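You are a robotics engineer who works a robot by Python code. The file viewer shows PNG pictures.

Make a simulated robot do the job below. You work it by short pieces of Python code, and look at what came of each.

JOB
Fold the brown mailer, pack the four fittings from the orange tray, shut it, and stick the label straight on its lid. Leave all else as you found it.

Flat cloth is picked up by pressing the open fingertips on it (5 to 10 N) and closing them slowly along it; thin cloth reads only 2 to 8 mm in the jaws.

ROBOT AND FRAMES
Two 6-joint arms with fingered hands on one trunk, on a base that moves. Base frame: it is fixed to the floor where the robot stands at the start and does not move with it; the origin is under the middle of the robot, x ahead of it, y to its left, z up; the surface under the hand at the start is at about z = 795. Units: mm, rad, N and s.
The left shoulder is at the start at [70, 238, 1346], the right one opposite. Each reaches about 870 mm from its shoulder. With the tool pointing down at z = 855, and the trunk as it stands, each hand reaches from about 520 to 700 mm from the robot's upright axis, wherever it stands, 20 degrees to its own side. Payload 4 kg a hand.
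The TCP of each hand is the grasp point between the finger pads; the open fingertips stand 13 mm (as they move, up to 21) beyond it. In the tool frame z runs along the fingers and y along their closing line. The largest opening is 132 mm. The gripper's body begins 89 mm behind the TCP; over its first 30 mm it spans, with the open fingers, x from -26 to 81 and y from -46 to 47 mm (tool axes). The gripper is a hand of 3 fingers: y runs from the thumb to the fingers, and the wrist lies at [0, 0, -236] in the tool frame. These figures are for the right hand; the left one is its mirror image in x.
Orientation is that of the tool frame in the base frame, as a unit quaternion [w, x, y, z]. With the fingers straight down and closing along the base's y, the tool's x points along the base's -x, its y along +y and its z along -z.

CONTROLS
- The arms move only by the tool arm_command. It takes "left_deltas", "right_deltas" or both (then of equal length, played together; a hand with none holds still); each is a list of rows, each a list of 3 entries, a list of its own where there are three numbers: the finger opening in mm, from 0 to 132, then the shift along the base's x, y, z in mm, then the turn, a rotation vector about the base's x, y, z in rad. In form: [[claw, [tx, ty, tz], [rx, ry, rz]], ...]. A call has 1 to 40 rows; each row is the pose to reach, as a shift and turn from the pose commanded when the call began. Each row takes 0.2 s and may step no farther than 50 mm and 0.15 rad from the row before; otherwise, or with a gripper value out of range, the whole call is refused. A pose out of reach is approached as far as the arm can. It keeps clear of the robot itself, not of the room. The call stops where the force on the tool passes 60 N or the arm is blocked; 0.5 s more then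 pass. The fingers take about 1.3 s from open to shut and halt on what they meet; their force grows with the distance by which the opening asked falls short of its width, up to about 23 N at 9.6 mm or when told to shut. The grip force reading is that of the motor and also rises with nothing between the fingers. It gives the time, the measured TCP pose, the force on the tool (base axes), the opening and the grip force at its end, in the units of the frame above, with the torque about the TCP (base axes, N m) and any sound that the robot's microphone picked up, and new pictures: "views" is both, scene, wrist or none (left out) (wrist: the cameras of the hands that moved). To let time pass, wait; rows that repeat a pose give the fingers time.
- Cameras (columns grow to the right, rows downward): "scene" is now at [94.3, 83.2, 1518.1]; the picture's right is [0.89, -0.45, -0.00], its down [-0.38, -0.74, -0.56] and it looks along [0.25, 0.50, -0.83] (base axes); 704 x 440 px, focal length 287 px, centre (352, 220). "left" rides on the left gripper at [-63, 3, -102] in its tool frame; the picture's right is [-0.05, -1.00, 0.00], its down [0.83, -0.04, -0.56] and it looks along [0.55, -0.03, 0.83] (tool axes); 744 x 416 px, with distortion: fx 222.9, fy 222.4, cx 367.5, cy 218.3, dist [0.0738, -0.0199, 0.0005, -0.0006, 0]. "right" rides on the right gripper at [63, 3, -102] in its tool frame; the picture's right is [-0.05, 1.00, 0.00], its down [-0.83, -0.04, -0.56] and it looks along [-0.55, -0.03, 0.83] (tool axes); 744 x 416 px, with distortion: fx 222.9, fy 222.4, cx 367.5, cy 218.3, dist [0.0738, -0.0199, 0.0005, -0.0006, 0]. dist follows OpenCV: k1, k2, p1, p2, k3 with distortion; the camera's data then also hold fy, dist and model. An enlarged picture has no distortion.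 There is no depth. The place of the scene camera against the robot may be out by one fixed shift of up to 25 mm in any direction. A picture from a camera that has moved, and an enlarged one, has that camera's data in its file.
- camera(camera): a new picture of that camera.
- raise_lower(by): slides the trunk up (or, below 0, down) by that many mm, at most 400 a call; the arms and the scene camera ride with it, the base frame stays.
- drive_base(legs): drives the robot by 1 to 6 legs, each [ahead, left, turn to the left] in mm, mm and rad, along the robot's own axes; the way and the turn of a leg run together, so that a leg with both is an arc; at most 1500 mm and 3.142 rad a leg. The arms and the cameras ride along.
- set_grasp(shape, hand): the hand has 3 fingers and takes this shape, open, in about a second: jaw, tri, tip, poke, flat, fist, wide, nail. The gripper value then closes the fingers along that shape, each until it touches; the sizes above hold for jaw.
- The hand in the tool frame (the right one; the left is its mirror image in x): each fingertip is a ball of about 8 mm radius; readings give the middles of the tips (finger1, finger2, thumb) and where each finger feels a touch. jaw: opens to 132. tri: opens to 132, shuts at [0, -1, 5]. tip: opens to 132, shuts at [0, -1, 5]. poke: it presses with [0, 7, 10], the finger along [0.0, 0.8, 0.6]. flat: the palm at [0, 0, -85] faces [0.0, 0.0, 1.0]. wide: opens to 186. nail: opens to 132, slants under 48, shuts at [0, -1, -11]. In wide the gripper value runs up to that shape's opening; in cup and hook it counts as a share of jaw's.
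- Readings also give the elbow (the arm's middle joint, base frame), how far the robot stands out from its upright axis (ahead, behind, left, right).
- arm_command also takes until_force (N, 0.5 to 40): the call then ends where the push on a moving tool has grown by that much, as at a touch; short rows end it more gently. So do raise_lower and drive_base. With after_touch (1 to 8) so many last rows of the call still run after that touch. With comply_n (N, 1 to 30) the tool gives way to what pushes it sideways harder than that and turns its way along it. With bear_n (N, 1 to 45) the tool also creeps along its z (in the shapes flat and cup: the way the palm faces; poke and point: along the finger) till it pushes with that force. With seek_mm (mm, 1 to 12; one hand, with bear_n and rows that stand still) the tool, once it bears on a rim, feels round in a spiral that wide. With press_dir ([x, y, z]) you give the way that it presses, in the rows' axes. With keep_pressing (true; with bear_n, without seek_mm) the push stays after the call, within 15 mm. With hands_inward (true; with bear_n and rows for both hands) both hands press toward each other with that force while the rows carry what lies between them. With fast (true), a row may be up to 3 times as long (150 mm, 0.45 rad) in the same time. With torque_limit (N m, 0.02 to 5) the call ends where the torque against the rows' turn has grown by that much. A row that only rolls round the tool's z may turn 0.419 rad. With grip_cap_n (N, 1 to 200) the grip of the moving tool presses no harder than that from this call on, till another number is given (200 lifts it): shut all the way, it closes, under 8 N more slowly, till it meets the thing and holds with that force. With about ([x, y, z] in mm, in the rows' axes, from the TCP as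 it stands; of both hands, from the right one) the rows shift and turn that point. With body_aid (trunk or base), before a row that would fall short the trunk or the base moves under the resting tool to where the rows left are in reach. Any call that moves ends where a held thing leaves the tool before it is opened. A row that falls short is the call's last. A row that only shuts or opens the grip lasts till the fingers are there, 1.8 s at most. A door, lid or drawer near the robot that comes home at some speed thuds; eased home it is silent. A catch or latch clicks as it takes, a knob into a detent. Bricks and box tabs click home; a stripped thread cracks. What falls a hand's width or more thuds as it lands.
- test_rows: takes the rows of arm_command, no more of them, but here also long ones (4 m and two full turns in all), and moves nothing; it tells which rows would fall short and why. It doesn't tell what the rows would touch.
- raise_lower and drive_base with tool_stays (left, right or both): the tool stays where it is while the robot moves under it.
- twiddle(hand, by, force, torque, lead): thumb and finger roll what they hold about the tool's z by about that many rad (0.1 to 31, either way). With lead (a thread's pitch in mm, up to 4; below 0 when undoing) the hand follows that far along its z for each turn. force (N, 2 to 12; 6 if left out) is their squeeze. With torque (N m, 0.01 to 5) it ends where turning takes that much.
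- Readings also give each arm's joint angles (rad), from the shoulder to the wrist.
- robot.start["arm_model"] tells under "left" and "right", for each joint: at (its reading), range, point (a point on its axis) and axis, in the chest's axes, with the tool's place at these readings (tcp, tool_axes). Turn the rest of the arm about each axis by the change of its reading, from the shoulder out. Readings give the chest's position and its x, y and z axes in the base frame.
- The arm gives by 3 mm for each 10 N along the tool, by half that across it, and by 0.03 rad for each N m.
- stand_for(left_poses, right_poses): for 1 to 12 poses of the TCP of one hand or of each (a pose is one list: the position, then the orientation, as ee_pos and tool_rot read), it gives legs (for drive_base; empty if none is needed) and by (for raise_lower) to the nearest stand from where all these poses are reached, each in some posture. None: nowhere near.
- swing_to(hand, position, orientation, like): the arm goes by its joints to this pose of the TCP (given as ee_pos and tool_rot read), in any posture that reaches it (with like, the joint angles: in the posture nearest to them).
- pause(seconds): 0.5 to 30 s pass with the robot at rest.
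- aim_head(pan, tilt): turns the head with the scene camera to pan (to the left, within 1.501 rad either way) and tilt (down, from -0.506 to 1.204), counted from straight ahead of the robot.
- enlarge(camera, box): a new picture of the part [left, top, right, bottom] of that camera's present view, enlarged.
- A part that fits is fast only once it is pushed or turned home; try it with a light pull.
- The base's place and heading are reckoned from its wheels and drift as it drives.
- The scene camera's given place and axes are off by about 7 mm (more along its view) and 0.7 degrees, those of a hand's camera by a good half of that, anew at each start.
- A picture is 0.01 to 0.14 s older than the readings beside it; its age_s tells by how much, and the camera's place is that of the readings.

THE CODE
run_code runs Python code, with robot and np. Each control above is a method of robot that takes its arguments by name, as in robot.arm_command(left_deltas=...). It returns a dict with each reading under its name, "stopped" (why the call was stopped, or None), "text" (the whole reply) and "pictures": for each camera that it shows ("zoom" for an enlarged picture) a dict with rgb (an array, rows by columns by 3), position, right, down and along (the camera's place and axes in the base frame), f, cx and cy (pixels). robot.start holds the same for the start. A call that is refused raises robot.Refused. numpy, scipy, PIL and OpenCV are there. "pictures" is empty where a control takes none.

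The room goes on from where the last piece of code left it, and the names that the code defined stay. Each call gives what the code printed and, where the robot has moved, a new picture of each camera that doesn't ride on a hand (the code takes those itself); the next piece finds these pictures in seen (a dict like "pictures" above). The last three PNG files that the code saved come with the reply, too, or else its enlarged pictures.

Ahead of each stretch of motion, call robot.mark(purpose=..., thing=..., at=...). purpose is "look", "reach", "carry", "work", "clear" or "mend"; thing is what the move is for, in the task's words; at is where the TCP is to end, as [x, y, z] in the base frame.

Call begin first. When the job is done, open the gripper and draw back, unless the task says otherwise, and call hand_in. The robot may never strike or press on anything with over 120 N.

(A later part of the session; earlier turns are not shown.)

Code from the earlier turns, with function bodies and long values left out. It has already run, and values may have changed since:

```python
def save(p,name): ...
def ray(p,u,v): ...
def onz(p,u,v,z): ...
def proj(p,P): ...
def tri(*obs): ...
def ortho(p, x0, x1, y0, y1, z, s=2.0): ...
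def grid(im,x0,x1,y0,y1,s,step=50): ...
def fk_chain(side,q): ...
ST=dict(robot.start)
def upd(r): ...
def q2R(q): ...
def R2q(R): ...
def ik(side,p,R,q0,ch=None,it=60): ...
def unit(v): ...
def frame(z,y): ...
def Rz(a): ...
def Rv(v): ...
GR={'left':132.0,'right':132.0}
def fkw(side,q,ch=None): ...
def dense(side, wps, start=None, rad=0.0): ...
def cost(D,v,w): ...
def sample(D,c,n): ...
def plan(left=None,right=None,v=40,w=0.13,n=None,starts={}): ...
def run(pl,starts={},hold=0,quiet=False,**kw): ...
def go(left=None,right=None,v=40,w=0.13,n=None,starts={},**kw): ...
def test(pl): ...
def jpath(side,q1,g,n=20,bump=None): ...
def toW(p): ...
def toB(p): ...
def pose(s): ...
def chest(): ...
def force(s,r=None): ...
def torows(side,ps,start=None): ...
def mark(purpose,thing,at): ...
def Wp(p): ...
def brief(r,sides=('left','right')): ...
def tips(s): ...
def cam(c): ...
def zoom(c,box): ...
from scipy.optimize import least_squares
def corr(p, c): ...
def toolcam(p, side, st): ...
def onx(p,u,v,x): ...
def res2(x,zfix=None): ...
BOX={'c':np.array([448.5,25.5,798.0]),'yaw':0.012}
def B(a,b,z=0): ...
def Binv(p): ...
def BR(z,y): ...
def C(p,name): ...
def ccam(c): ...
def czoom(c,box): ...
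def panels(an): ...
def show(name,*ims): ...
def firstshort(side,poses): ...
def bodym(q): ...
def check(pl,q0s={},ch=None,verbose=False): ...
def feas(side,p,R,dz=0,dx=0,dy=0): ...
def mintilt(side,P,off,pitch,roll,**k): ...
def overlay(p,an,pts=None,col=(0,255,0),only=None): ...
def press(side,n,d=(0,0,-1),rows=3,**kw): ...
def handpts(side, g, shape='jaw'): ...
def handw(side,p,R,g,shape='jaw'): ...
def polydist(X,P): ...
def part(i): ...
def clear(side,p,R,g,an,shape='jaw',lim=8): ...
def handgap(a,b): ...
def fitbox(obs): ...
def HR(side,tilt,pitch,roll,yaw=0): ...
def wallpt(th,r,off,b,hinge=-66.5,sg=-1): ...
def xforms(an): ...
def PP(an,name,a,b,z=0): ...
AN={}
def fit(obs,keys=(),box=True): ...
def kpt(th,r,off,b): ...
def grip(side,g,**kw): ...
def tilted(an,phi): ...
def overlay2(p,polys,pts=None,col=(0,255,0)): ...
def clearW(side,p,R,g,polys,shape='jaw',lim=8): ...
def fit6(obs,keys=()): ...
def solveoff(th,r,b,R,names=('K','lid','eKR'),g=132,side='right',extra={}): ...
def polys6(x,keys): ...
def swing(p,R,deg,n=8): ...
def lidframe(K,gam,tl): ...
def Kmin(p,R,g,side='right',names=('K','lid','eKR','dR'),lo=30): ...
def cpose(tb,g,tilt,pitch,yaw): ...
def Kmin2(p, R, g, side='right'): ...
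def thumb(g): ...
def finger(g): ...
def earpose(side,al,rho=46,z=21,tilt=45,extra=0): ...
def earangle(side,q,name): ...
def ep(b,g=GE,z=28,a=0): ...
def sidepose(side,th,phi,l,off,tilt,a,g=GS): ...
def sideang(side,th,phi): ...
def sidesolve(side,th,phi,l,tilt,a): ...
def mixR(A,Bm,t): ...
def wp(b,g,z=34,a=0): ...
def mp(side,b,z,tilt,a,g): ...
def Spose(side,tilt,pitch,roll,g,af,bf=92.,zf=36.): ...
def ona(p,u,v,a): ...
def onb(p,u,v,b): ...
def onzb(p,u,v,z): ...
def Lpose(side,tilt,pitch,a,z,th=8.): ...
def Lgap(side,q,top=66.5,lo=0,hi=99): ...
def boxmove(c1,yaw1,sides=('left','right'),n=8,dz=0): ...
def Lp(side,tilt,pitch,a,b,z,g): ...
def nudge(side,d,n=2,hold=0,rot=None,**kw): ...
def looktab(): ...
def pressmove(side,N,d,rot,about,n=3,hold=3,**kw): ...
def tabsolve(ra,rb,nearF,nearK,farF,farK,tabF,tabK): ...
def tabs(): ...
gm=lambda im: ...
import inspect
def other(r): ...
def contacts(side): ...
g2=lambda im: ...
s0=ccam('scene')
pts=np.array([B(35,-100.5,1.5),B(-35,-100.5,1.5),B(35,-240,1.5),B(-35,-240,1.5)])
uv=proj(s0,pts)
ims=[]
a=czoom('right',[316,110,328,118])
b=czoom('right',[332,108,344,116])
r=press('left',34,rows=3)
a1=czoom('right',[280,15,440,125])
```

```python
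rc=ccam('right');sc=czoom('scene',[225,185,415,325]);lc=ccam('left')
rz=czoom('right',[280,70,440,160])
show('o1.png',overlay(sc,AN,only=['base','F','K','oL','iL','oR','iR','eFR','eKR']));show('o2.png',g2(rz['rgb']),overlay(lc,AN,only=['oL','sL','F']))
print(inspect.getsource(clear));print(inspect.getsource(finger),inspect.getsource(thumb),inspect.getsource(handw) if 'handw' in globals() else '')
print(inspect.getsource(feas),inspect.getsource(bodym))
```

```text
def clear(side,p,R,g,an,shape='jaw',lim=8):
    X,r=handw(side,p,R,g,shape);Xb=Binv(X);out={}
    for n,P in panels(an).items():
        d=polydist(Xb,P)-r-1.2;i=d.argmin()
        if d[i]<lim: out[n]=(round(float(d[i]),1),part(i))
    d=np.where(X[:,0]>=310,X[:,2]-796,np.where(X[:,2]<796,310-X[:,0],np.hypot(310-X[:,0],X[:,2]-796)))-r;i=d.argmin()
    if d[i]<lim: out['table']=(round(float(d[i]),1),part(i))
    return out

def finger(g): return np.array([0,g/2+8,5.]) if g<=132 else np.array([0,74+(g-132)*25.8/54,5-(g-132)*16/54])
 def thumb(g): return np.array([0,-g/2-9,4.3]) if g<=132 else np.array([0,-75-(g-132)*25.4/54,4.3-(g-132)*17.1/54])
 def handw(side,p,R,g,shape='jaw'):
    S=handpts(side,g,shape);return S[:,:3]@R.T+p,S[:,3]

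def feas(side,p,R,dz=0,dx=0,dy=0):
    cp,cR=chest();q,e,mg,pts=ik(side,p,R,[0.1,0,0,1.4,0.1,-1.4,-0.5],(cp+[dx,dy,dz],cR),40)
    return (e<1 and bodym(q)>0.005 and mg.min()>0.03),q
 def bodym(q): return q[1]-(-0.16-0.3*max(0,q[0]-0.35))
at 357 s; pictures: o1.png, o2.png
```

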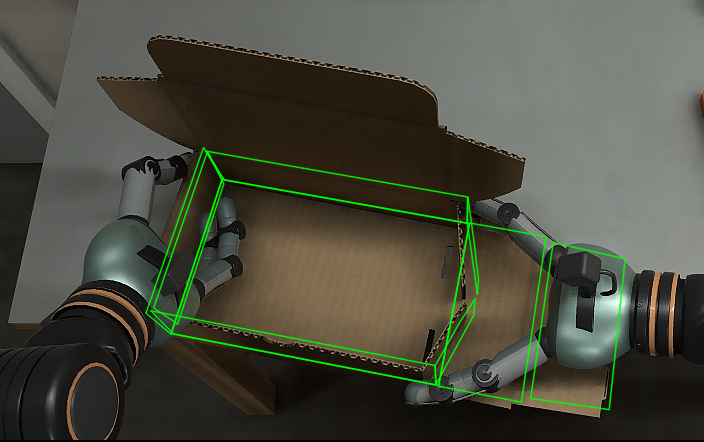

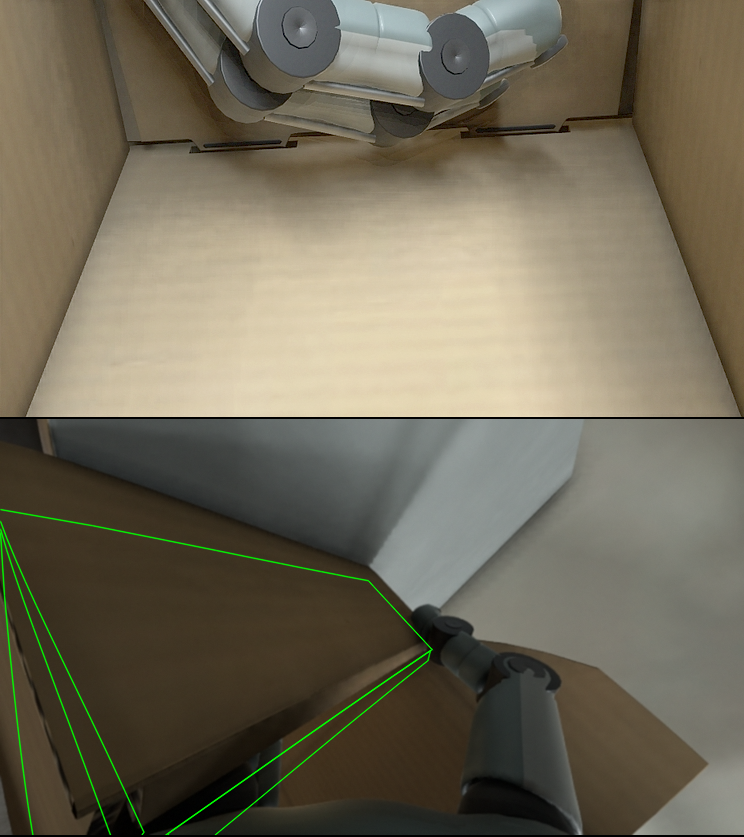

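```python
for nm,p_,u,v,z in [('Fs l',rz,190,153,1.5),('Fs r',rz,297,147,1.5),('Ks l',rz,461,138,1.5),('Ks r',rz,570,132,1.5),('F floor',rz,27,416,1.5),('F floor',rz,131,146,1.5),('K floor',rz,742,416,1.5),('K floor',rz,632,119,1.5),
    ('R back slot',sc,447,262,1.5),('R front slot',sc,430,343,1.5),('F top R',sc,423,369,62),('F top',sc,190,323,62),('K top R',sc,461,200,61),('K floor',sc,240,185,1.5),('K floor',sc,457,224,1.5),
    ('oL bottom K',lc,371,147,0),('oL bottom',lc,0,24,0),('oL top F',lc,75,396,65),('oL top K',lc,425,220,65)]:
    print(nm,np.round(onzb(p_,u,v,z),1))
print(Binv(tips('left')),Binv(tips('right')))
```

```text
Fs l [-52.3 105.8   1.5]
Fs r [-24.6 105.4   1.5]
Ks l [ 17.6 104.8   1.5]
Ks r [ 45.3 104.5   1.5]
F floor [-69.7  -8.5   1.5]
F floor [-68.7 112.5   1.5]
K floor [ 60.3 -20.6   1.5]
K floor [ 62.  110.2   1.5]
R back slot [ 29.8 -95.4   1.5]
R front slot [-36.7 -94.7   1.5]
F top R [-68.5 -97.6  62. ]
F top [-67.8  73.8  62. ]
K top R [  61.8 -100.7   61. ]
K floor [63.6 89.6  1.5]
K floor [ 63.3 -97.4   1.5]
oL bottom K [ 57.8 117.7   0. ]
oL bottom [-66.5 119.2   0. ]
oL top F [-71.5 136.9  65. ]
oL top K [-30.1 137.5  65. ]
[[ 24.34 101.44  16.86]
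 [ 35.35  84.66  31.17]
 [ 56.55 119.08  52.48]] [[ 73.84 -89.46  39.95]
 [ 72.5  -93.89  16.81]
 [-79.36 -94.15  28.28]]
at 357 s; pictures: none, as the robot has not moved
```

```python
BOX['c']=BOX['c']+Rz(BOX['yaw'])@np.array([-3.5,7.3,0]);BOX['yaw']=-0.186
AN.update(sL=63,iL=117,F=91,K=91,lid=0)
def TF(side,T,F,zb):
    s=1 if side=='left' else -1
    T=np.array(T,float)*[1,s,1];F=np.array(F,float)*[1,s,1];d=F-T;L=np.linalg.norm(d)
    g=np.sqrt(L*L-144-0.49)-17
    v=finger(g)+[-12.*s,0,0]-thumb(g)
    def res(x):
        R=Rv(x)@R0
        return np.r_[R@v-d,50*(R[1,2]-zb*s)]
    R0=Rz(-BOX['yaw'])@HR(side,5,35,130)
    x=least_squares(res,np.zeros(3)).x;R=Rz(BOX['yaw'])@Rv(x)@R0
    return (B(*T)-R@thumb(g),R,float(g))
p,R=pose('left');print(Binv(tips('left')),(Rz(-BOX['yaw'])@R)[:,2],Binv(tips('right')))
print('now',clear('left',p,R,35,AN,'wide'))
path=[((60,116,53),(28,91.5,19),0.0),((60,115.5,52.5),(28,91,28),-0.08),((60,115.5,52.5),(28,91,36),-0.18),((60,115.5,52.5),(28,91,43),-0.25),
      ((56,115.5,61),(28,92.3,43),-0.15),((54,114,65),(28,92.3,43),-0.1),((52,110.5,68.5),(28,92.3,43),-0.05),((50,105,71.3),(28,92.3,43),0),((49,101,72.5),(28,92.3,43),0.03)]
q=np.array(ST['left_joint angles'])
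for T,F,zb in path:
    p_,R_,g=TF('left',T,F,zb);q,e,mg,_=ik('left',p_,R_,q,chest(),40)
    print(T,F,'g',round(g,1),'z',(Rz(-BOX['yaw'])@R_)[:,2].round(2),'q',q.round(2),round(e,1),round(bodym(q),2),clear('left',p_,R_,g,AN,'wide',4))
```

```text
[[ 27.28  94.31  16.86]
 [ 38.38  77.59  31.17]
 [ 59.38 112.14  52.48]] [ 0.79 -0.   -0.62] [[  77.92  -96.3    39.95]
 [  76.61 -100.73   16.81]
 [ -75.24 -101.91   28.28]]
now {'base': (0.8, 'f2tip'), 'F': (-0.2, 'f2prox'), 'K': (2.2, 'thtip'), 'eFL': (5.2, 'f2prox'), 'eKL': (-6.4, 'thtip'), 'dL': (6.9, 'thtip'), 'oL': (-8.4, 'thtip'), 'sL': (-4.4, 'thtip'), 'iL': (-2.6, 'thtip'), 'table': (4.0, 'f2tip')}
(60, 116, 53) (28, 91.5, 19) g 34.3 z [ 0.72 -0.   -0.7 ] q [-0.55  0.1   0.    2.04  0.25 -0.7  -2.64] 0.0 0.26 {'K': (2.7, 'thtip'), 'eKL': (1.1, 'thtip'), 'dL': (2.1, 'thmid'), 'oL': (-0.9, 'thtip'), 'sL': (2.1, 'f2prox'), 'iL': (0.5, 'f2tip')}
(60, 115.5, 52.5) (28, 91, 28) g 28.6 z [ 0.63 -0.08 -0.77] q [-0.49  0.18  0.    2.07  0.35 -0.91 -2.53] 0.0 0.34 {'K': (2.3, 'thtip'), 'eKL': (0.6, 'thtip'), 'dL': (1.2, 'thmid'), 'oL': (-1.4, 'thtip'), 'sL': (3.0, 'thtip'), 'iL': (1.0, 'f2tip')}
(60, 115.5, 52.5) (28, 91, 36) g 24.9 z [ 0.54 -0.18 -0.82] q [-0.41  0.28  0.    2.05  0.5  -1.07 -2.42] 0.0 0.44 {'K': (2.3, 'thtip'), 'eKL': (0.5, 'thtip'), 'dL': (0.8, 'thmid'), 'oL': (-1.5, 'thtip'), 'sL': (3.8, 'thtip'), 'iL': (0.9, 'f2tip')}
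(60, 115.5, 52.5) (28, 91, 43) g 22.6 z [ 0.43 -0.25 -0.87] q [-0.31  0.33  0.    2.02  0.6  -1.25 -2.33] 0.0 0.49 {'K': (2.2, 'thtip'), 'eKL': (0.5, 'thtip'), 'dL': (0.3, 'thmid'), 'oL': (-1.5, 'thtip'), 'iL': (0.9, 'f2tip')}
(56, 115.5, 61) (28, 92.3, 43) g 21.8 z [ 0.6  -0.15 -0.78] q [-0.47  0.28  0.    2.09  0.47 -0.97 -2.39] 0.0 0.44 {'eKL': (0.5, 'thtip'), 'dL': (1.9, 'thmid'), 'oL': (-1.5, 'thtip'), 'sL': (-0.8, 'thtip'), 'iL': (-0.4, 'f2tip')}
(54, 114, 65) (28, 92.3, 43) g 21.6 z [ 0.68 -0.1  -0.73] q [-0.53  0.23  0.    2.1   0.4  -0.83 -2.45] 0.0 0.39 {'eKL': (0.5, 'thtip'), 'dL': (3.1, 'thtip'), 'oL': (-3.0, 'thtip'), 'sL': (-3.0, 'thtip'), 'iL': (-0.3, 'f2tip')}
(52, 110.5, 68.5) (28, 92.3, 43) g 20.6 z [ 0.73 -0.05 -0.68] q [-0.58  0.17  0.    2.1   0.33 -0.71 -2.56] 0.0 0.33 {'eKL': (0.8, 'thtip'), 'oL': (-4.4, 'thtip'), 'sL': (-4.4, 'thtip'), 'iL': (-0.6, 'thtip')}
(50, 105, 71.3) (28, 92.3, 43) g 19.1 z [ 0.78 -0.   -0.63] q [-0.62  0.1   0.    2.09  0.27 -0.59 -2.72] 0.0 0.26 {'eKL': (2.4, 'thtip'), 'oL': (-2.1, 'thtip'), 'sL': (-4.5, 'thtip'), 'iL': (-4.4, 'thtip')}
(49, 101, 72.5) (28, 92.3, 43) g 18.2 z [ 0.8   0.03 -0.6 ] q [-0.64  0.06  0.    2.08  0.24 -0.53 -2.83] 0.0 0.22 {'eKL': (3.5, 'f2tip'), 'oL': (0.9, 'thtip'), 'sL': (-4.4, 'thtip'), 'iL': (-4.4, 'thtip')}
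at 357 s; pictures: none, as the robot has not moved
```

```python
mark('mend','left side wall: bring thumb back onto the fold',pose('left')[0]+[0,0,15])
r=press('left',3,rows=3)
p,R=pose('right')
r=go(right=[(p+Rz(BOX['yaw'])@np.array([1,8,0]),R,124)],n=2,hold=2,grip_cap_n=7)
contacts('right');print(Binv(tips('left')),Binv(tips('right')));contacts('left')
```

```text
t 358.0 stopped: None
  left [396.4 157.  834.8] F [4.3 3.9 6.9] M [-0.55  0.21  0.49] w 31.9 gf 11.6
  right [327.9 -32.6 826.4] F [-3.1 -1.2 -0.6] M [0.04 0.05 0.15] w 132.4 gf 0.0
  > left_mean force: [1.44, 4.55, 12.77]
  > left_touch: [[-16.1, 16.9, 3.7], -, [4.6, -28.8, 4.9]]
  > right_mean force: [-2.28, -1.58, 0.69]
  > right_touch: [[12.5, 66.0, -8.4], -, [0.1, -74.2, -0.6]]
right 2 rows; err 0.0 margins [0.86 0.26 1.04 1.61 0.71 2.67] body 0.018 jump 0.02 q_end [-0.29 -0.14  0.    1.47  1.24 -1.29 -0.34]
t 359.0 stopped: None
  left [396.9 157.1 834.7] F [6.7 6.5 6.1] M [-0.51  0.15  0.47] w 32.0 gf 11.1
  right [327.9 -28.  825.6] F [ -6.6 -11.2   1.9] M [0.03 0.11 0.31] w 131.0 gf 7.1
  > left_mean force: [5.16, 8.68, 6.15]
  > left_touch: [[-16.8, 16.0, 4.3], -, [3.6, -27.3, 4.2]]
  > right_mean force: [-4.38, -11.69, 1.53]
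  > right_touch: [[12.0, 65.2, -10.8], [-11.4, 63.6, -3.8], [-0.1, -74.1, -1.7]]
[[12.0, 65.2, -10.8], [-11.4, 63.6, -3.8], [-0.1, -74.1, -1.7]]
[  70.4 -105.9   41.9] n [-0.47 -0.85  0.25] 18.0
[  68.7 -105.3   17.5] n [-0.52 -0.81  0.28] 12.1
[ -69.  -102.2   28. ] n [ 0.93 -0.35  0.08] 7.2
[[ 27.34  94.85  16.82]
 [ 38.84  79.29  33.12]
 [ 58.71 111.75  53.63]] [[ 78.85 -90.67  37.53]
 [ 74.99 -95.51  14.17]
 [-75.75 -99.7   27.42]]
[[-16.8, 16.0, 4.3], None, [3.6, -27.3, 4.2]]
[ 27.7 100.2  16.4] n [ 0.07  1.   -0.07] 5.4
[ 57.5 107.3  53.2] n [-0.25 -0.96 -0.1 ] 4.6
at 359 s; pictures: scene
```

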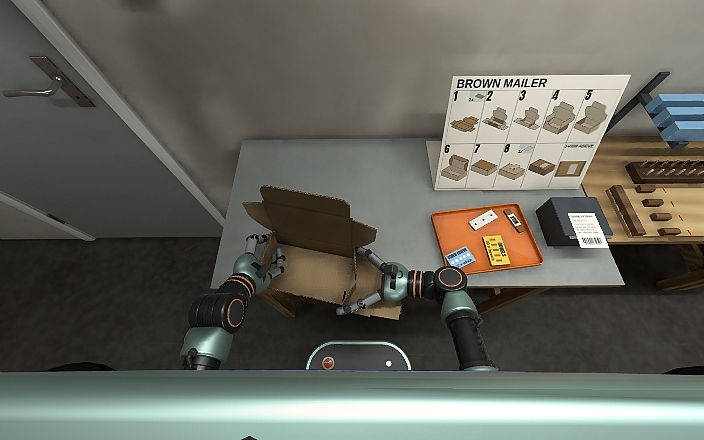

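```python
sc=czoom('scene',[225,175,425,325]);rc=ccam('right');lc=ccam('left')
show('o1.png',overlay(sc,AN,only=['base','F','K','oL','lid','dL','dR']));show('o2.png',g2(rc['rgb']),g2(lc['rgb']))
```

```text
at 359 s; pictures: o1.png, o2.png
```

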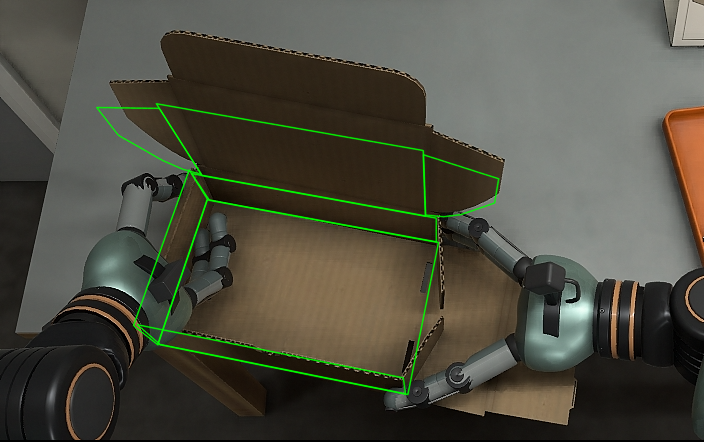

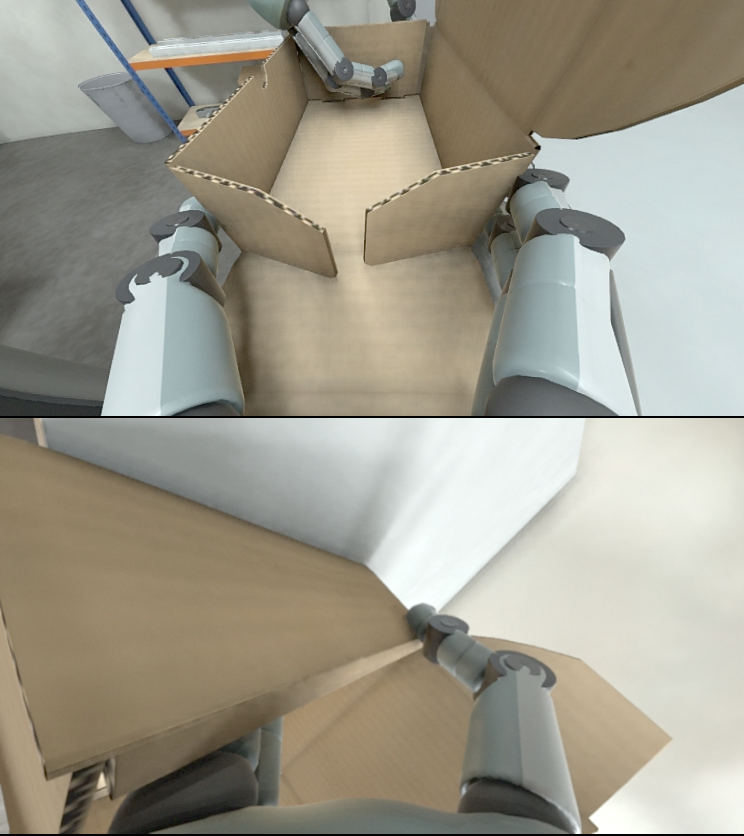

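```python
P1=[TF('left',*w_) for w_ in path[:4]]
p,R=pose('right')
mark('mend','left side wall: bring thumb back onto the fold',P1[-1][0])
r=go(left=P1,right=[(p+Rz(BOX['yaw'])@np.array([-3,-1.,0]),R,110)],v=12,w=0.1,hold=1,grip_cap_n=11)
contacts('right');print(Binv(tips('left')),Binv(tips('right')));contacts('left')
sc=czoom('scene',[225,175,425,325]);a1=czoom('right',[280,10,440,120]);lc=ccam('left')
show('o1.png',overlay(sc,AN,only=['base','F','K','oL','lid']));show('o2.png',g2(a1['rgb']),g2(lc['rgb']))
```

```text
left 7 rows; err 0.0 margins [0.57 0.5  0.44 2.26 0.76 0.29] body 0.259 jump 0.13 q_end [-0.32  0.33  0.    2.02  0.6  -1.25 -2.33]
right 7 rows; err 0.0 margins [0.86 0.27 1.04 1.62 0.7  2.67] body 0.025 jump 0.02 q_end [-0.29 -0.14  0.    1.47  1.24 -1.31 -0.33]
t 361.1 stopped: None
  left [401.8 162.2 849.3] F [2.2 2.1 0.7] M [-0.01 -0.01  0.05] w 20.7 gf 2.1
  right [328.2 -24.  825.9] F [-1.7 -2.8  1.8] M [0.03 0.1  0.14] w 129.8 gf 11.1
  > left_touch: [[-16.3, 9.7, 4.2], -, [3.7, -18.4, 6.4]]
  > right_touch: [[12.4, 64.5, -7.4], [-11.7, 64.6, -0.6], [0.0, -69.4, 0.1]]
[[12.4, 64.5, -7.4], [-11.7, 64.6, -0.6], [0.0, -69.4, 0.1]]
[ 69.1 -99.1  42. ] n [-0.46 -0.85  0.24] 16.1
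[ 69.3 -98.9  17. ] n [-0.67 -0.72  0.19] 9.4
[-64.8 -95.9  27.7] n [ 0.93 -0.32  0.16] 7.6
[[ 27.07  95.57  39.66]
 [ 46.42  86.33  53.04]
 [ 60.12 118.93  48.97]] [[ 76.56 -85.33  38.08]
 [ 75.57 -92.1   15.15]
 [-71.86 -93.46  26.45]]
[[-16.3, 9.7, 4.2], None, [3.7, -18.4, 6.4]]
[ 27.6 101.9  39. ] n [ 0.08  0.99 -0.11] 6.4
[ 59.3 111.4  48.9] n [-0.11 -0.99 -0.  ] 7.5
at 362 s; pictures: scene, o1.png, o2.png
```

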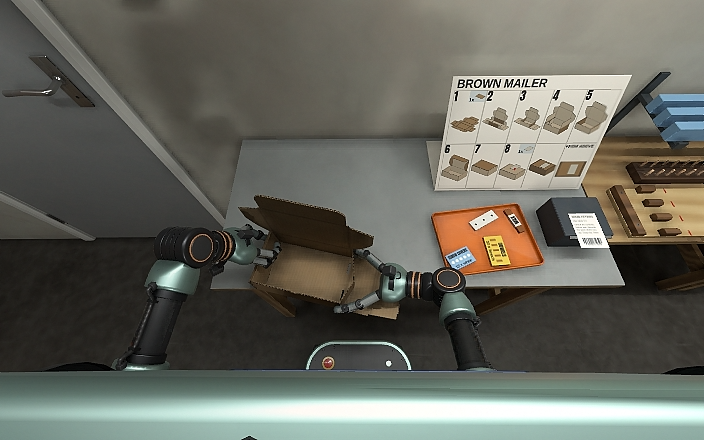

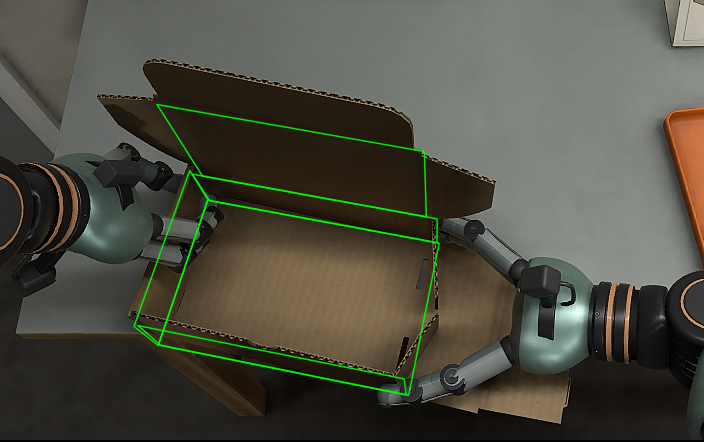

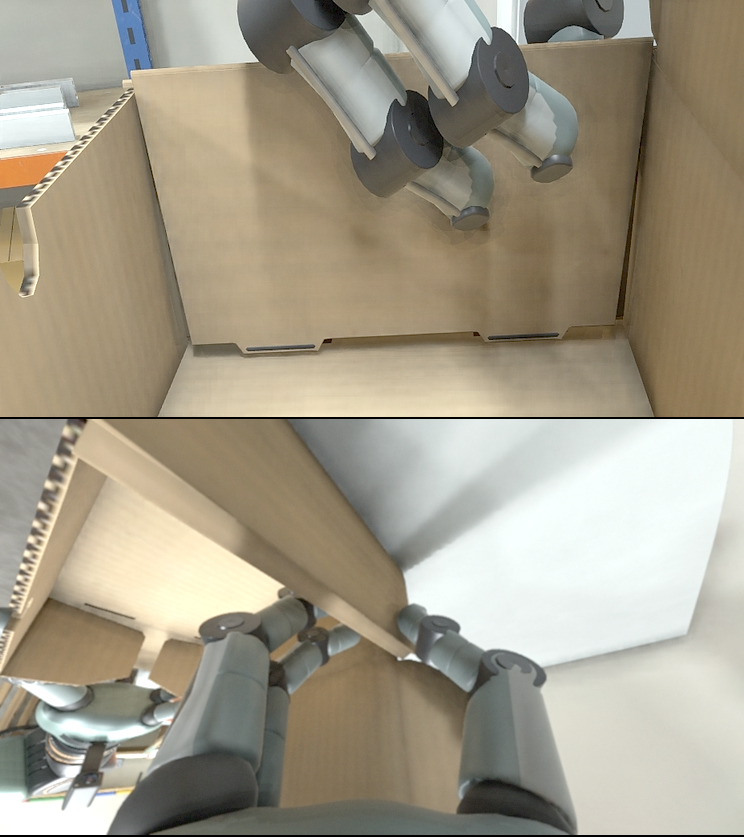

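```python
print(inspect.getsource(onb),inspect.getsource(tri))
for nm,u,v,b_ in [('top F',131,71,104.5),('top K',652,39,104.5),('floor F',190,345,108),('floor K',624,335,108),('Fwall top',130,90,107)]:
    print(nm,np.round(onb(a1,u,v,b_),1))
lz=czoom('left',[330,150,470,260]);lz2=czoom('left',[40,0,200,100])
show('o1.png',g2(lz['rgb']),g2(lz2['rgb']))
print(Binv(lz['position']))
```

```text
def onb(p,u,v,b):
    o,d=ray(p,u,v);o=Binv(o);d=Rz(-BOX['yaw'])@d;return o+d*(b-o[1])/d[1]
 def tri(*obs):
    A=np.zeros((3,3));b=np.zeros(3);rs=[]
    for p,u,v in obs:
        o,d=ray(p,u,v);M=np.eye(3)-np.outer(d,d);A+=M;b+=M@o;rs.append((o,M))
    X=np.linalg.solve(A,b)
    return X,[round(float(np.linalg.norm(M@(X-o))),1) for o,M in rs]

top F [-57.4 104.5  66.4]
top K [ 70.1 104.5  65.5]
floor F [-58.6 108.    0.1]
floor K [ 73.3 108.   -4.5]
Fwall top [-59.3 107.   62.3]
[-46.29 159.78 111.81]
at 362 s; pictures: o1.png
```

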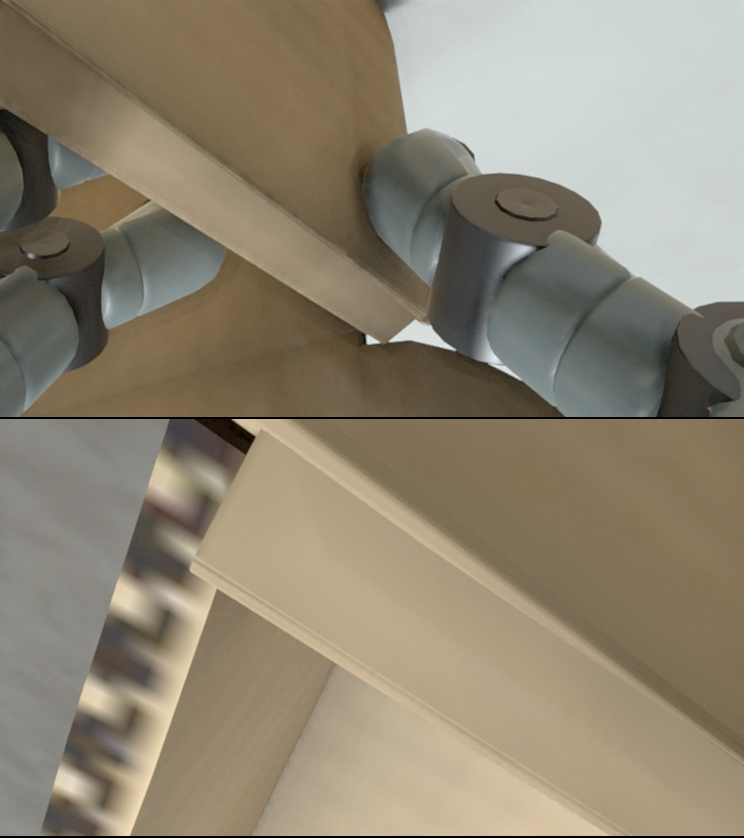

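```python
F0=(27,95.8,39.7)
path2=[((58,118.6,57),F0,-0.18),((55,117.3,64.5),F0,-0.12),((53,113.7,68.7),F0,-0.06),((51,108,71.6),F0,0.0),((50,103.8,72.6),F0,0.04)]
P2=[TF('left',*w_) for w_ in path2]
print([round(x[2],1) for x in P2])
r=go(left=P2,v=14,w=0.1,hold=1)
contacts('right');print(Binv(tips('left')),Binv(tips('right')));contacts('left')
ra,rb=tabs();a1=czoom('right',[280,10,440,120]);lz=czoom('left',[340,150,480,240])
show('o2.png',g2(a1['rgb']),g2(lz['rgb']))
```

```text
[23.4, 24.4, 24.1, 23.0, 22.1]
left 8 rows; err 0.0 margins [0.5  0.46 0.42 2.3  0.87 0.1 ] body 0.215 jump 0.13 q_end [-0.66  0.05  0.    2.08  0.23 -0.5  -2.9 ]
t 363.6 stopped: None
  left [395.  154.2 858. ] F [ 0.  -0.3  1.2] M [0.   0.05 0.  ] w 22.7 gf 0.2
  right [328.4 -24.3 826.2] F [0.7 0.8 2. ] M [0.01 0.1  0.  ] w 130.4 gf 11.1
  > left_touch: [[-17.6, 18.2, 6.5], -, [-6.4, -18.3, 8.3]]
  > right_touch: [[12.1, 64.5, -5.5], [-10.9, 64.5, -1.4], [0.9, -69.6, 0.9]]
[[12.1, 64.5, -5.5], [-10.9, 64.5, -1.4], [0.9, -69.6, 0.9]]
[ 69.3 -98.2  41.4] n [-0.52 -0.83  0.21] 14.5
[  69.3 -100.2   18.1] n [-0.64 -0.72  0.28] 10.1
[-64.8 -94.5  28.7] n [ 0.95 -0.21  0.25] 7.3
[[ 27.3   93.28  38.85]
 [ 35.    72.33  46.85]
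 [ 50.74 101.65  72.  ]] [[ 76.86 -86.24  38.28]
 [ 75.77 -92.93  15.33]
 [-71.65 -92.95  26.89]]
[[-17.6, 18.2, 6.5], None, [-6.4, -18.3, 8.3]]
[27.9 99.1 36.7] n [ 0.09  0.93 -0.35] 6.2
[ 51.3 106.7  66. ] n [ 0.07  0.64 -0.77] 7.8
[[ 27.3   93.28  38.85]
 [ 35.    72.33  46.85]
 [ 50.74 101.65  72.  ]] [[-11.9, 19.7, 4.5], [11.8, 20.0, 5.0], [0.0, -20.0, 4.1]] [-0.661, 0.03, 0.0, 2.082, 0.22, -0.494, -2.92]
at 364 s; pictures: scene, o1.png, o2.png
```

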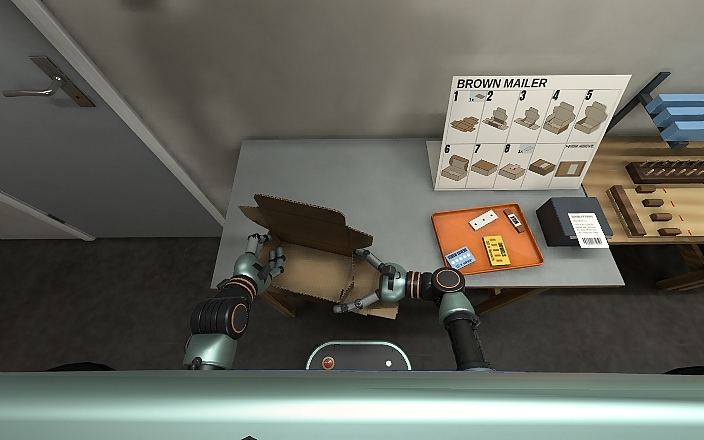

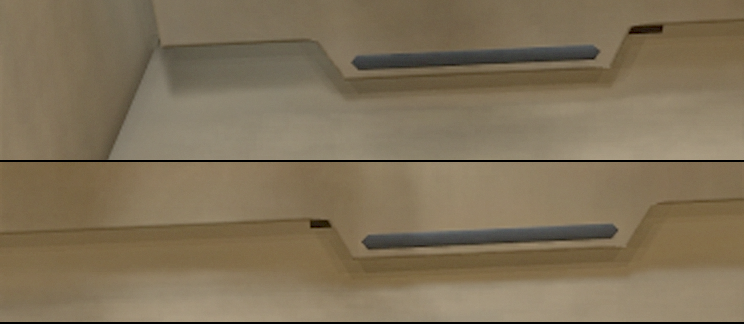

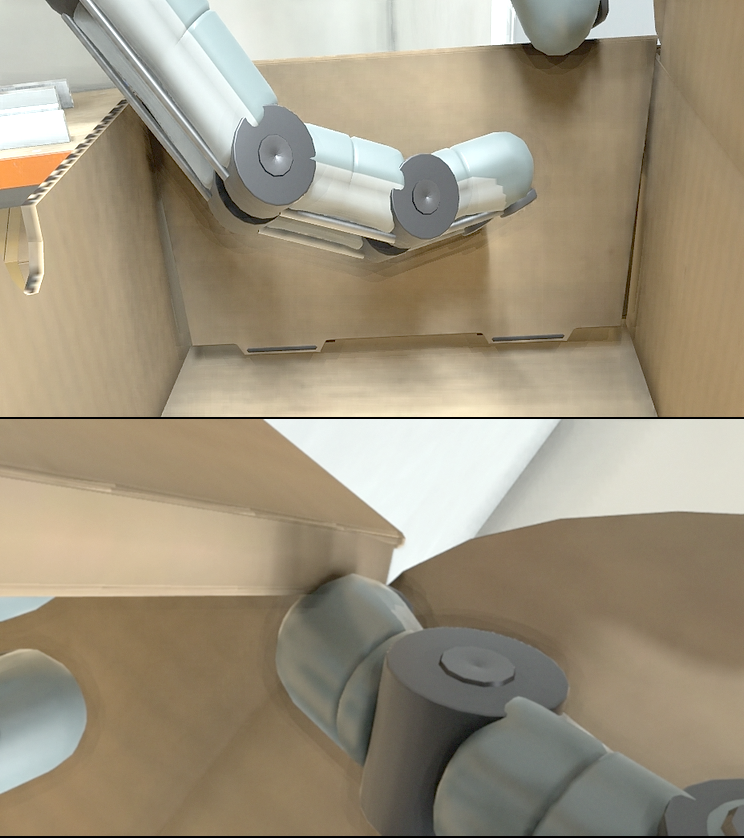

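```python
F0=(27.3,93.3,38.9)
P3=[TF('left',(50.7,103.5,73.6),F0,0.04),TF('left',(50.7,106,74),F0,0.04)]
print([round(x[2],1) for x in P3])
P3=[(p_,R_,GR['left']) for p_,R_,g_ in P3]
mark('work','left side wall tabs into slots',P3[-1][0])
r=go(left=P3,n=2,hold=0)
print(Binv(tips('left')));contacts('left')
r=press('left',6,rows=3)
contacts('left')
ra,rb=tabs();a1=czoom('right',[280,10,440,120]);lz=czoom('left',[340,150,480,240])
show('o2.png',g2(a1['rgb']),g2(lz['rgb']))
```

```text
[24.4, 25.4]
left 2 rows; err 0.0 margins [0.5  0.45 0.45 2.62 1.53 0.12] body 0.212 jump 0.04 q_end [-0.66  0.06  0.    2.07  0.24 -0.47 -2.84]
t 364.4 stopped: None
  left [393.8 156.  859.5] F [-1.4 -2.1  0.8] M [-0.04  0.03  0.  ] w 22.1 gf 0.1
  right [328.4 -24.2 826.2] F [0.6 2.4 1.7] M [-0.02  0.05 -0.03] w 130.1 gf 10.6
  > left_touch: [[-17.5, 18.5, 7.7], -, [-5.9, -16.3, 8.0]]
  > right_touch: [[12.5, 64.4, -6.3], [-11.0, 64.8, -1.3], [0.1, -69.8, 1.5]]
[[ 27.59  93.51  39.05]
 [ 34.48  72.95  49.66]
 [ 47.81 103.47  72.34]]
[[-17.5, 18.5, 7.7], None, [-5.9, -16.3, 8.0]]
[27.4 98.5 36.7] n [-0.03  0.91 -0.42] 5.5
[ 48.  107.6  65.7] n [ 0.02  0.53 -0.85] 7.8
t 365.3 stopped: None
  left [394.6 157.3 859.2] F [-1.2 -3.4  4.5] M [ 0.01 -0.02  0.01] w 21.6 gf 0.0
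  right [328.4 -24.1 826.2] F [2.3 3.  1.1] M [0.01 0.1  0.02] w 129.5 gf 10.6
  > left_mean force: [-0.93, -2.97, 2.88]
  > left_touch: [[-16.8, 15.4, 6.9], -, [-5.1, -18.7, 8.8]]
  > right_mean force: [0.77, 2.48, 2.48]
  > right_touch: [[12.6, 63.8, -6.7], [-10.9, 64.9, -0.9], [-0.5, -69.8, 0.1]]
[[-16.8, 15.4, 6.9], None, [-5.1, -18.7, 8.8]]
[ 29.1 100.9  39.3] n [ 0.27  0.95 -0.14] 5.9
[ 50.5 109.6  67.1] n [ 0.    0.5  -0.86] 7.0
[[ 27.54  95.34  40.13]
 [ 35.12  74.35  49.33]
 [ 50.48 106.13  73.1 ]] [[-12.3, 18.6, 4.9], [11.8, 20.0, 5.0], [0.4, -21.0, 5.2]] [-0.668, 0.052, 0.0, 2.07, 0.251, -0.454, -2.85]
at 365 s; pictures: scene, o1.png, o2.png
```

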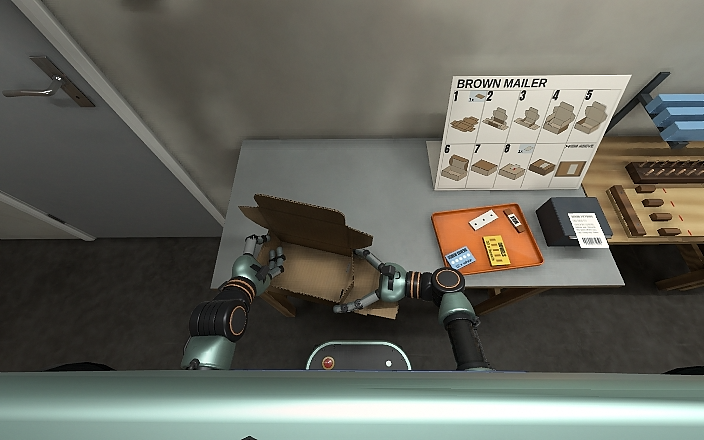

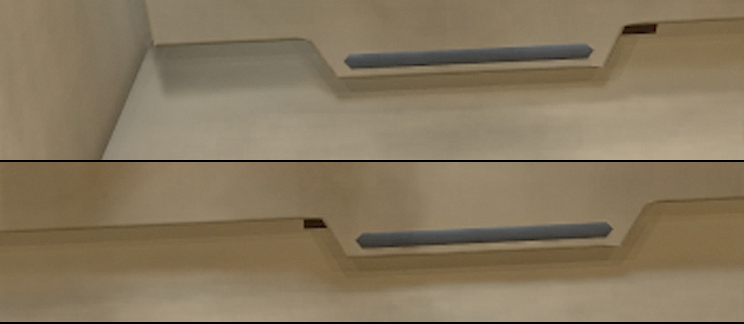

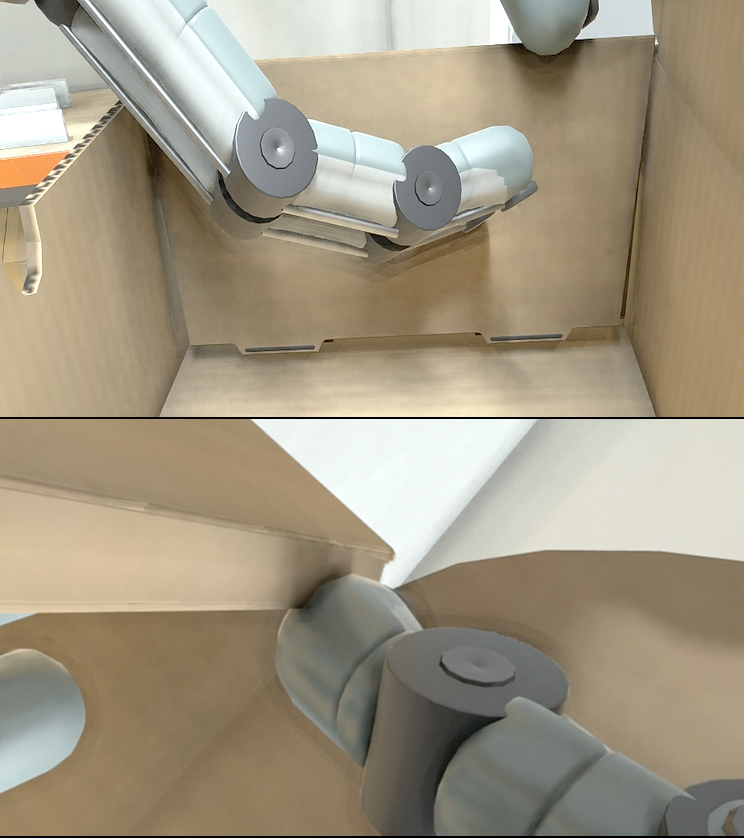

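```python
F0=(27.5,94.6,39.8)
P3=[TF('left',(50.5,106,77.5),F0,0.04),TF('left',(50.5,111,77.8),F0,0.02)]
print([round(x[2],1) for x in P3])
r=go(left=P3,n=3,hold=1)
print(Binv(tips('left')));contacts('left')
a1=czoom('right',[280,10,440,120]);lz=czoom('left',[340,150,480,240])
show('o2.png',g2(a1['rgb']),g2(lz['rgb']))
```

```text
[27.0, 28.8]
left 3 rows; err 0.0 margins [0.49 0.47 0.46 2.52 1.6  0.1 ] body 0.225 jump 0.05 q_end [-0.67  0.1   0.    2.05  0.34 -0.39 -2.84]
t 366.2 stopped: None
  left [394.9 159.9 859.1] F [-0.  -1.   0.8] M [-0.02  0.01  0.03] w 30.7 gf 0.2
  right [328.7 -24.1 826.2] F [1.6 2.2 1.7] M [ 0.02  0.07 -0.06] w 129.4 gf 11.5
  > left_touch: [[-17.4, 20.6, 6.5], -, -]
  > right_touch: [[12.2, 64.4, -6.8], [-10.4, 64.0, -1.3], [0.2, -69.8, 0.0]]
[[ 26.59  94.07  36.99]
 [ 34.38  74.43  48.58]
 [ 49.59 111.25  75.78]]
[[-17.4, 20.6, 6.5], None, None]
[ 27.1 100.1  35. ] n [ 0.08  0.95 -0.31] 6.4
at 366 s; pictures: scene, o2.png
```

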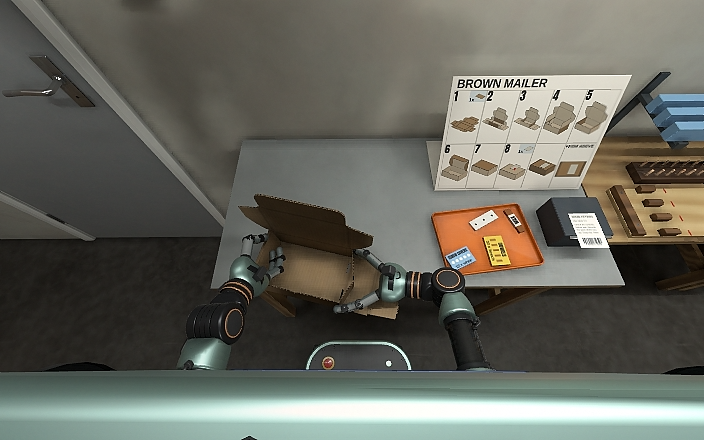

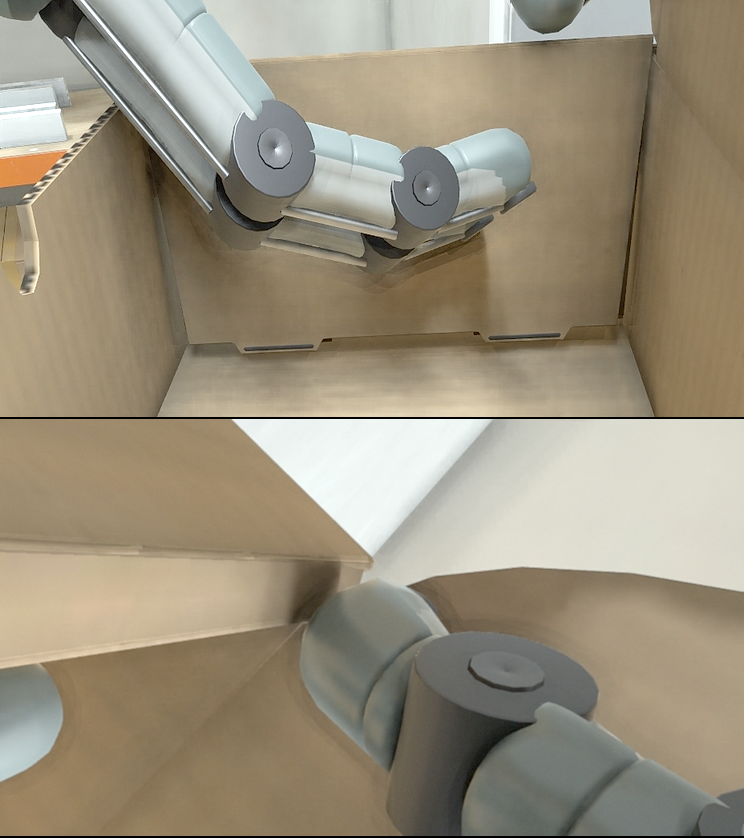

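```python
r=press('left',8,rows=4)
contacts('left')
ra,rb=tabs();a1=czoom('right',[280,10,440,120]);lz=czoom('left',[340,150,480,240])
show('o2.png',g2(a1['rgb']),g2(lz['rgb']))
```

```text
t 367.6 stopped: None
  left [394.7 160.  854.4] F [-1.5 -1.1  5.9] M [-0.01  0.04  0.01] w 29.6 gf 0.1
  right [328.5 -24.1 826.2] F [3.  1.9 2.7] M [ 0.01  0.03 -0.04] w 129.4 gf 11.0
  > left_mean force: [-0.6, -1.42, 4.34]
  > left_touch: [[-18.1, 18.8, 5.4], -, [-1.1, -17.5, 6.9]]
  > right_mean force: [1.71, 2.19, 2.75]
  > right_touch: [[12.0, 63.7, -6.5], [-10.9, 64.8, 0.0], [-0.2, -70.5, -0.4]]
[[-18.1, 18.8, 5.4], None, [-1.1, -17.5, 6.9]]
[ 26.6 101.9  31.8] n [-0.11  0.97 -0.19] 7.5
[ 49.  108.6  64.4] n [-0.1  -0.42 -0.9 ] 7.9
[[ 27.48  94.52  33.27]
 [ 34.2   74.58  43.79]
 [ 49.8  111.91  71.53]] [[-11.1, 21.6, 5.2], [12.4, 22.7, 4.8], [-0.2, -24.7, 3.8]] [-0.67, 0.086, 0.0, 2.03, 0.351, -0.374, -2.876]
at 368 s; pictures: scene, o1.png, o2.png
```

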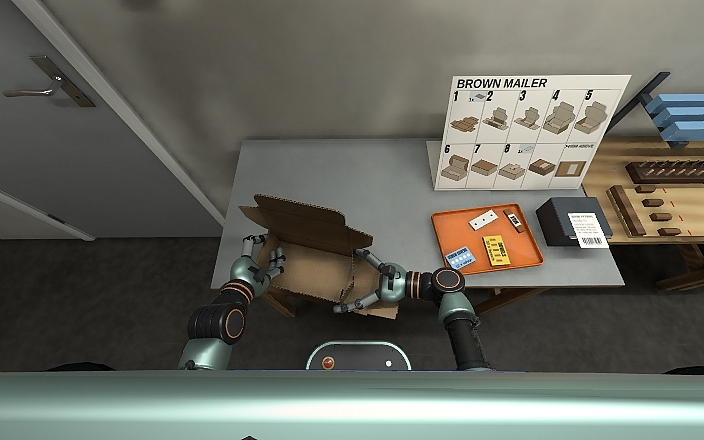

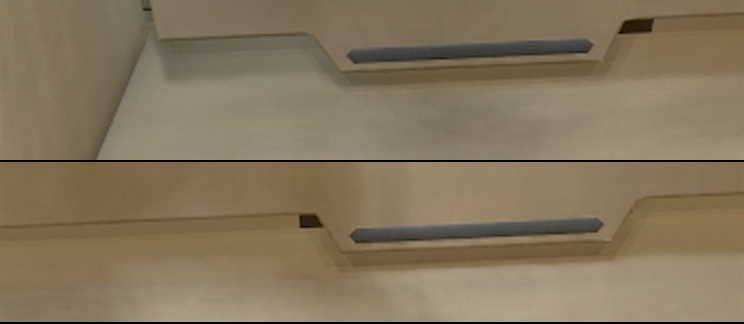

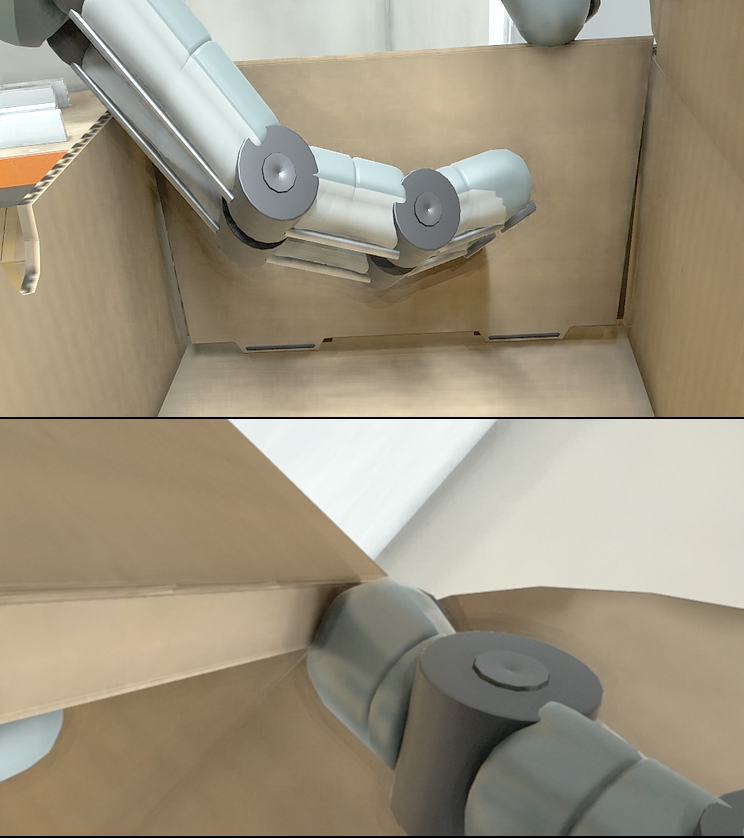

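```python
fi=tips('left')[0]
r=pressmove('left',4,[0,0,0],[0.16,0,0],fi,n=5,hold=1);other(r)
contacts('left')
ra,rb=tabs();a1=czoom('right',[280,10,440,120]);lz=czoom('left',[340,150,480,240])
show('o2.png',g2(a1['rgb']),g2(lz['rgb']))
```

```text
t 369.2 stopped: None
  left [395.2 154.5 855.1] F [ 1.6 -1.3  3.9] M [-0.03  0.19  0.05] w 28.6 gf 0.1
  right [328.4 -24.2 826.1] F [1.5 1.5 1.9] M [-0.02  0.02 -0.04] w 129.5 gf 11.1
  > left_touch: [[-16.6, 43.3, -79.9], -, [-5.0, -19.1, 9.1]]
  > right_touch: [[11.9, 63.5, -7.5], [-11.5, 63.7, -0.7], [0.4, -70.2, 0.4]]
[]
[]
[[-16.6, 43.3, -79.9], None, [-5.0, -19.1, 9.1]]
[-53.9  78.8  60.5] n [-0.93 -0.15  0.32] 88.1
[ 51.8 106.4  65.3] n [ 0.11  0.41 -0.9 ] 8.6
[[ 28.4   92.24  32.14]
 [ 35.63  71.41  41.17]
 [ 50.88 102.8   73.14]] [[-11.4, 23.3, 5.7], [12.4, 22.7, 4.8], [0.5, -23.1, 3.8]] [-0.677, -0.023, 0.0, 2.033, 0.166, -0.351, -2.941]
at 369 s; pictures: scene, o1.png, o2.png
```

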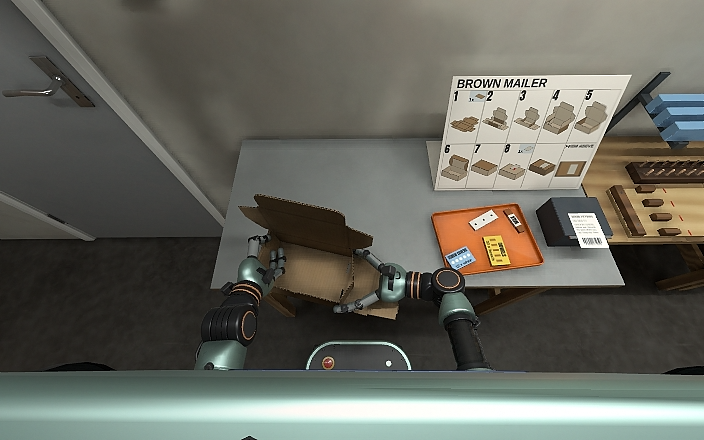

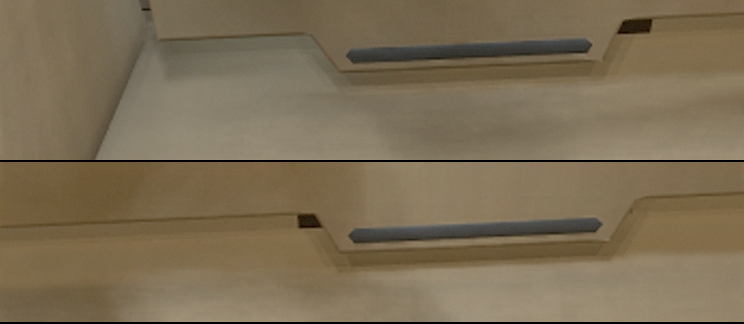

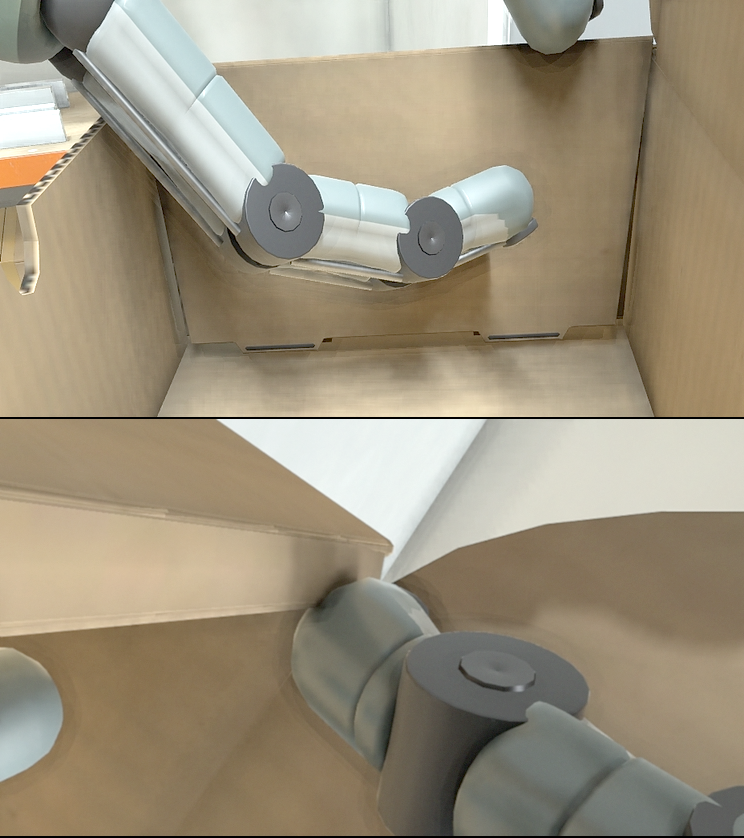

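```python
P3=[TF('left',(50.5,103.3,76.5),(27,92.8,42),0.08),TF('left',(50.5,106.6,77),(27,95.5,45),0.05)]
print([round(x[2],1) for x in P3])
r=go(left=P3,n=3,hold=1)
print(Binv(tips('left')));contacts('left')
a1=czoom('right',[280,10,440,120]);lz=czoom('left',[340,150,480,240])
show('o2.png',g2(a1['rgb']),g2(lz['rgb']))
```

```text
[24.3, 22.4]
left 3 rows; err 0.0 margins [0.48 0.39 0.4  2.68 1.44 0.12] body 0.149 jump 0.08 q_end [-0.65  0.05  0.    2.11  0.18 -0.56 -2.79]
t 370.5 stopped: None
  left [394.2 157.9 862.2] F [-0.9 -2.2  0.8] M [-0.05 -0.03  0.01] w 20.7 gf 1.5
  right [328.2 -24.1 826.1] F [0.6 1.3 2.3] M [0.07 0.04 0.03] w 129.5 gf 11.2
  > left_touch: [[-17.0, 16.2, 7.9], -, [-6.6, -13.4, 8.3]]
  > right_touch: [[12.2, 63.6, -6.7], [-12.3, 63.4, -0.2], [0.4, -70.9, 0.1]]
[[ 25.61  95.47  43.61]
 [ 35.    76.89  55.54]
 [ 45.93 104.46  73.02]]
[[-17.0, 16.2, 7.9], None, [-6.6, -13.4, 8.3]]
[ 27.7 101.5  41.6] n [ 0.32  0.9  -0.3 ] 6.7
[ 46.7 108.5  65.6] n [ 0.09  0.48 -0.87] 8.5
at 370 s; pictures: scene, o2.png
```

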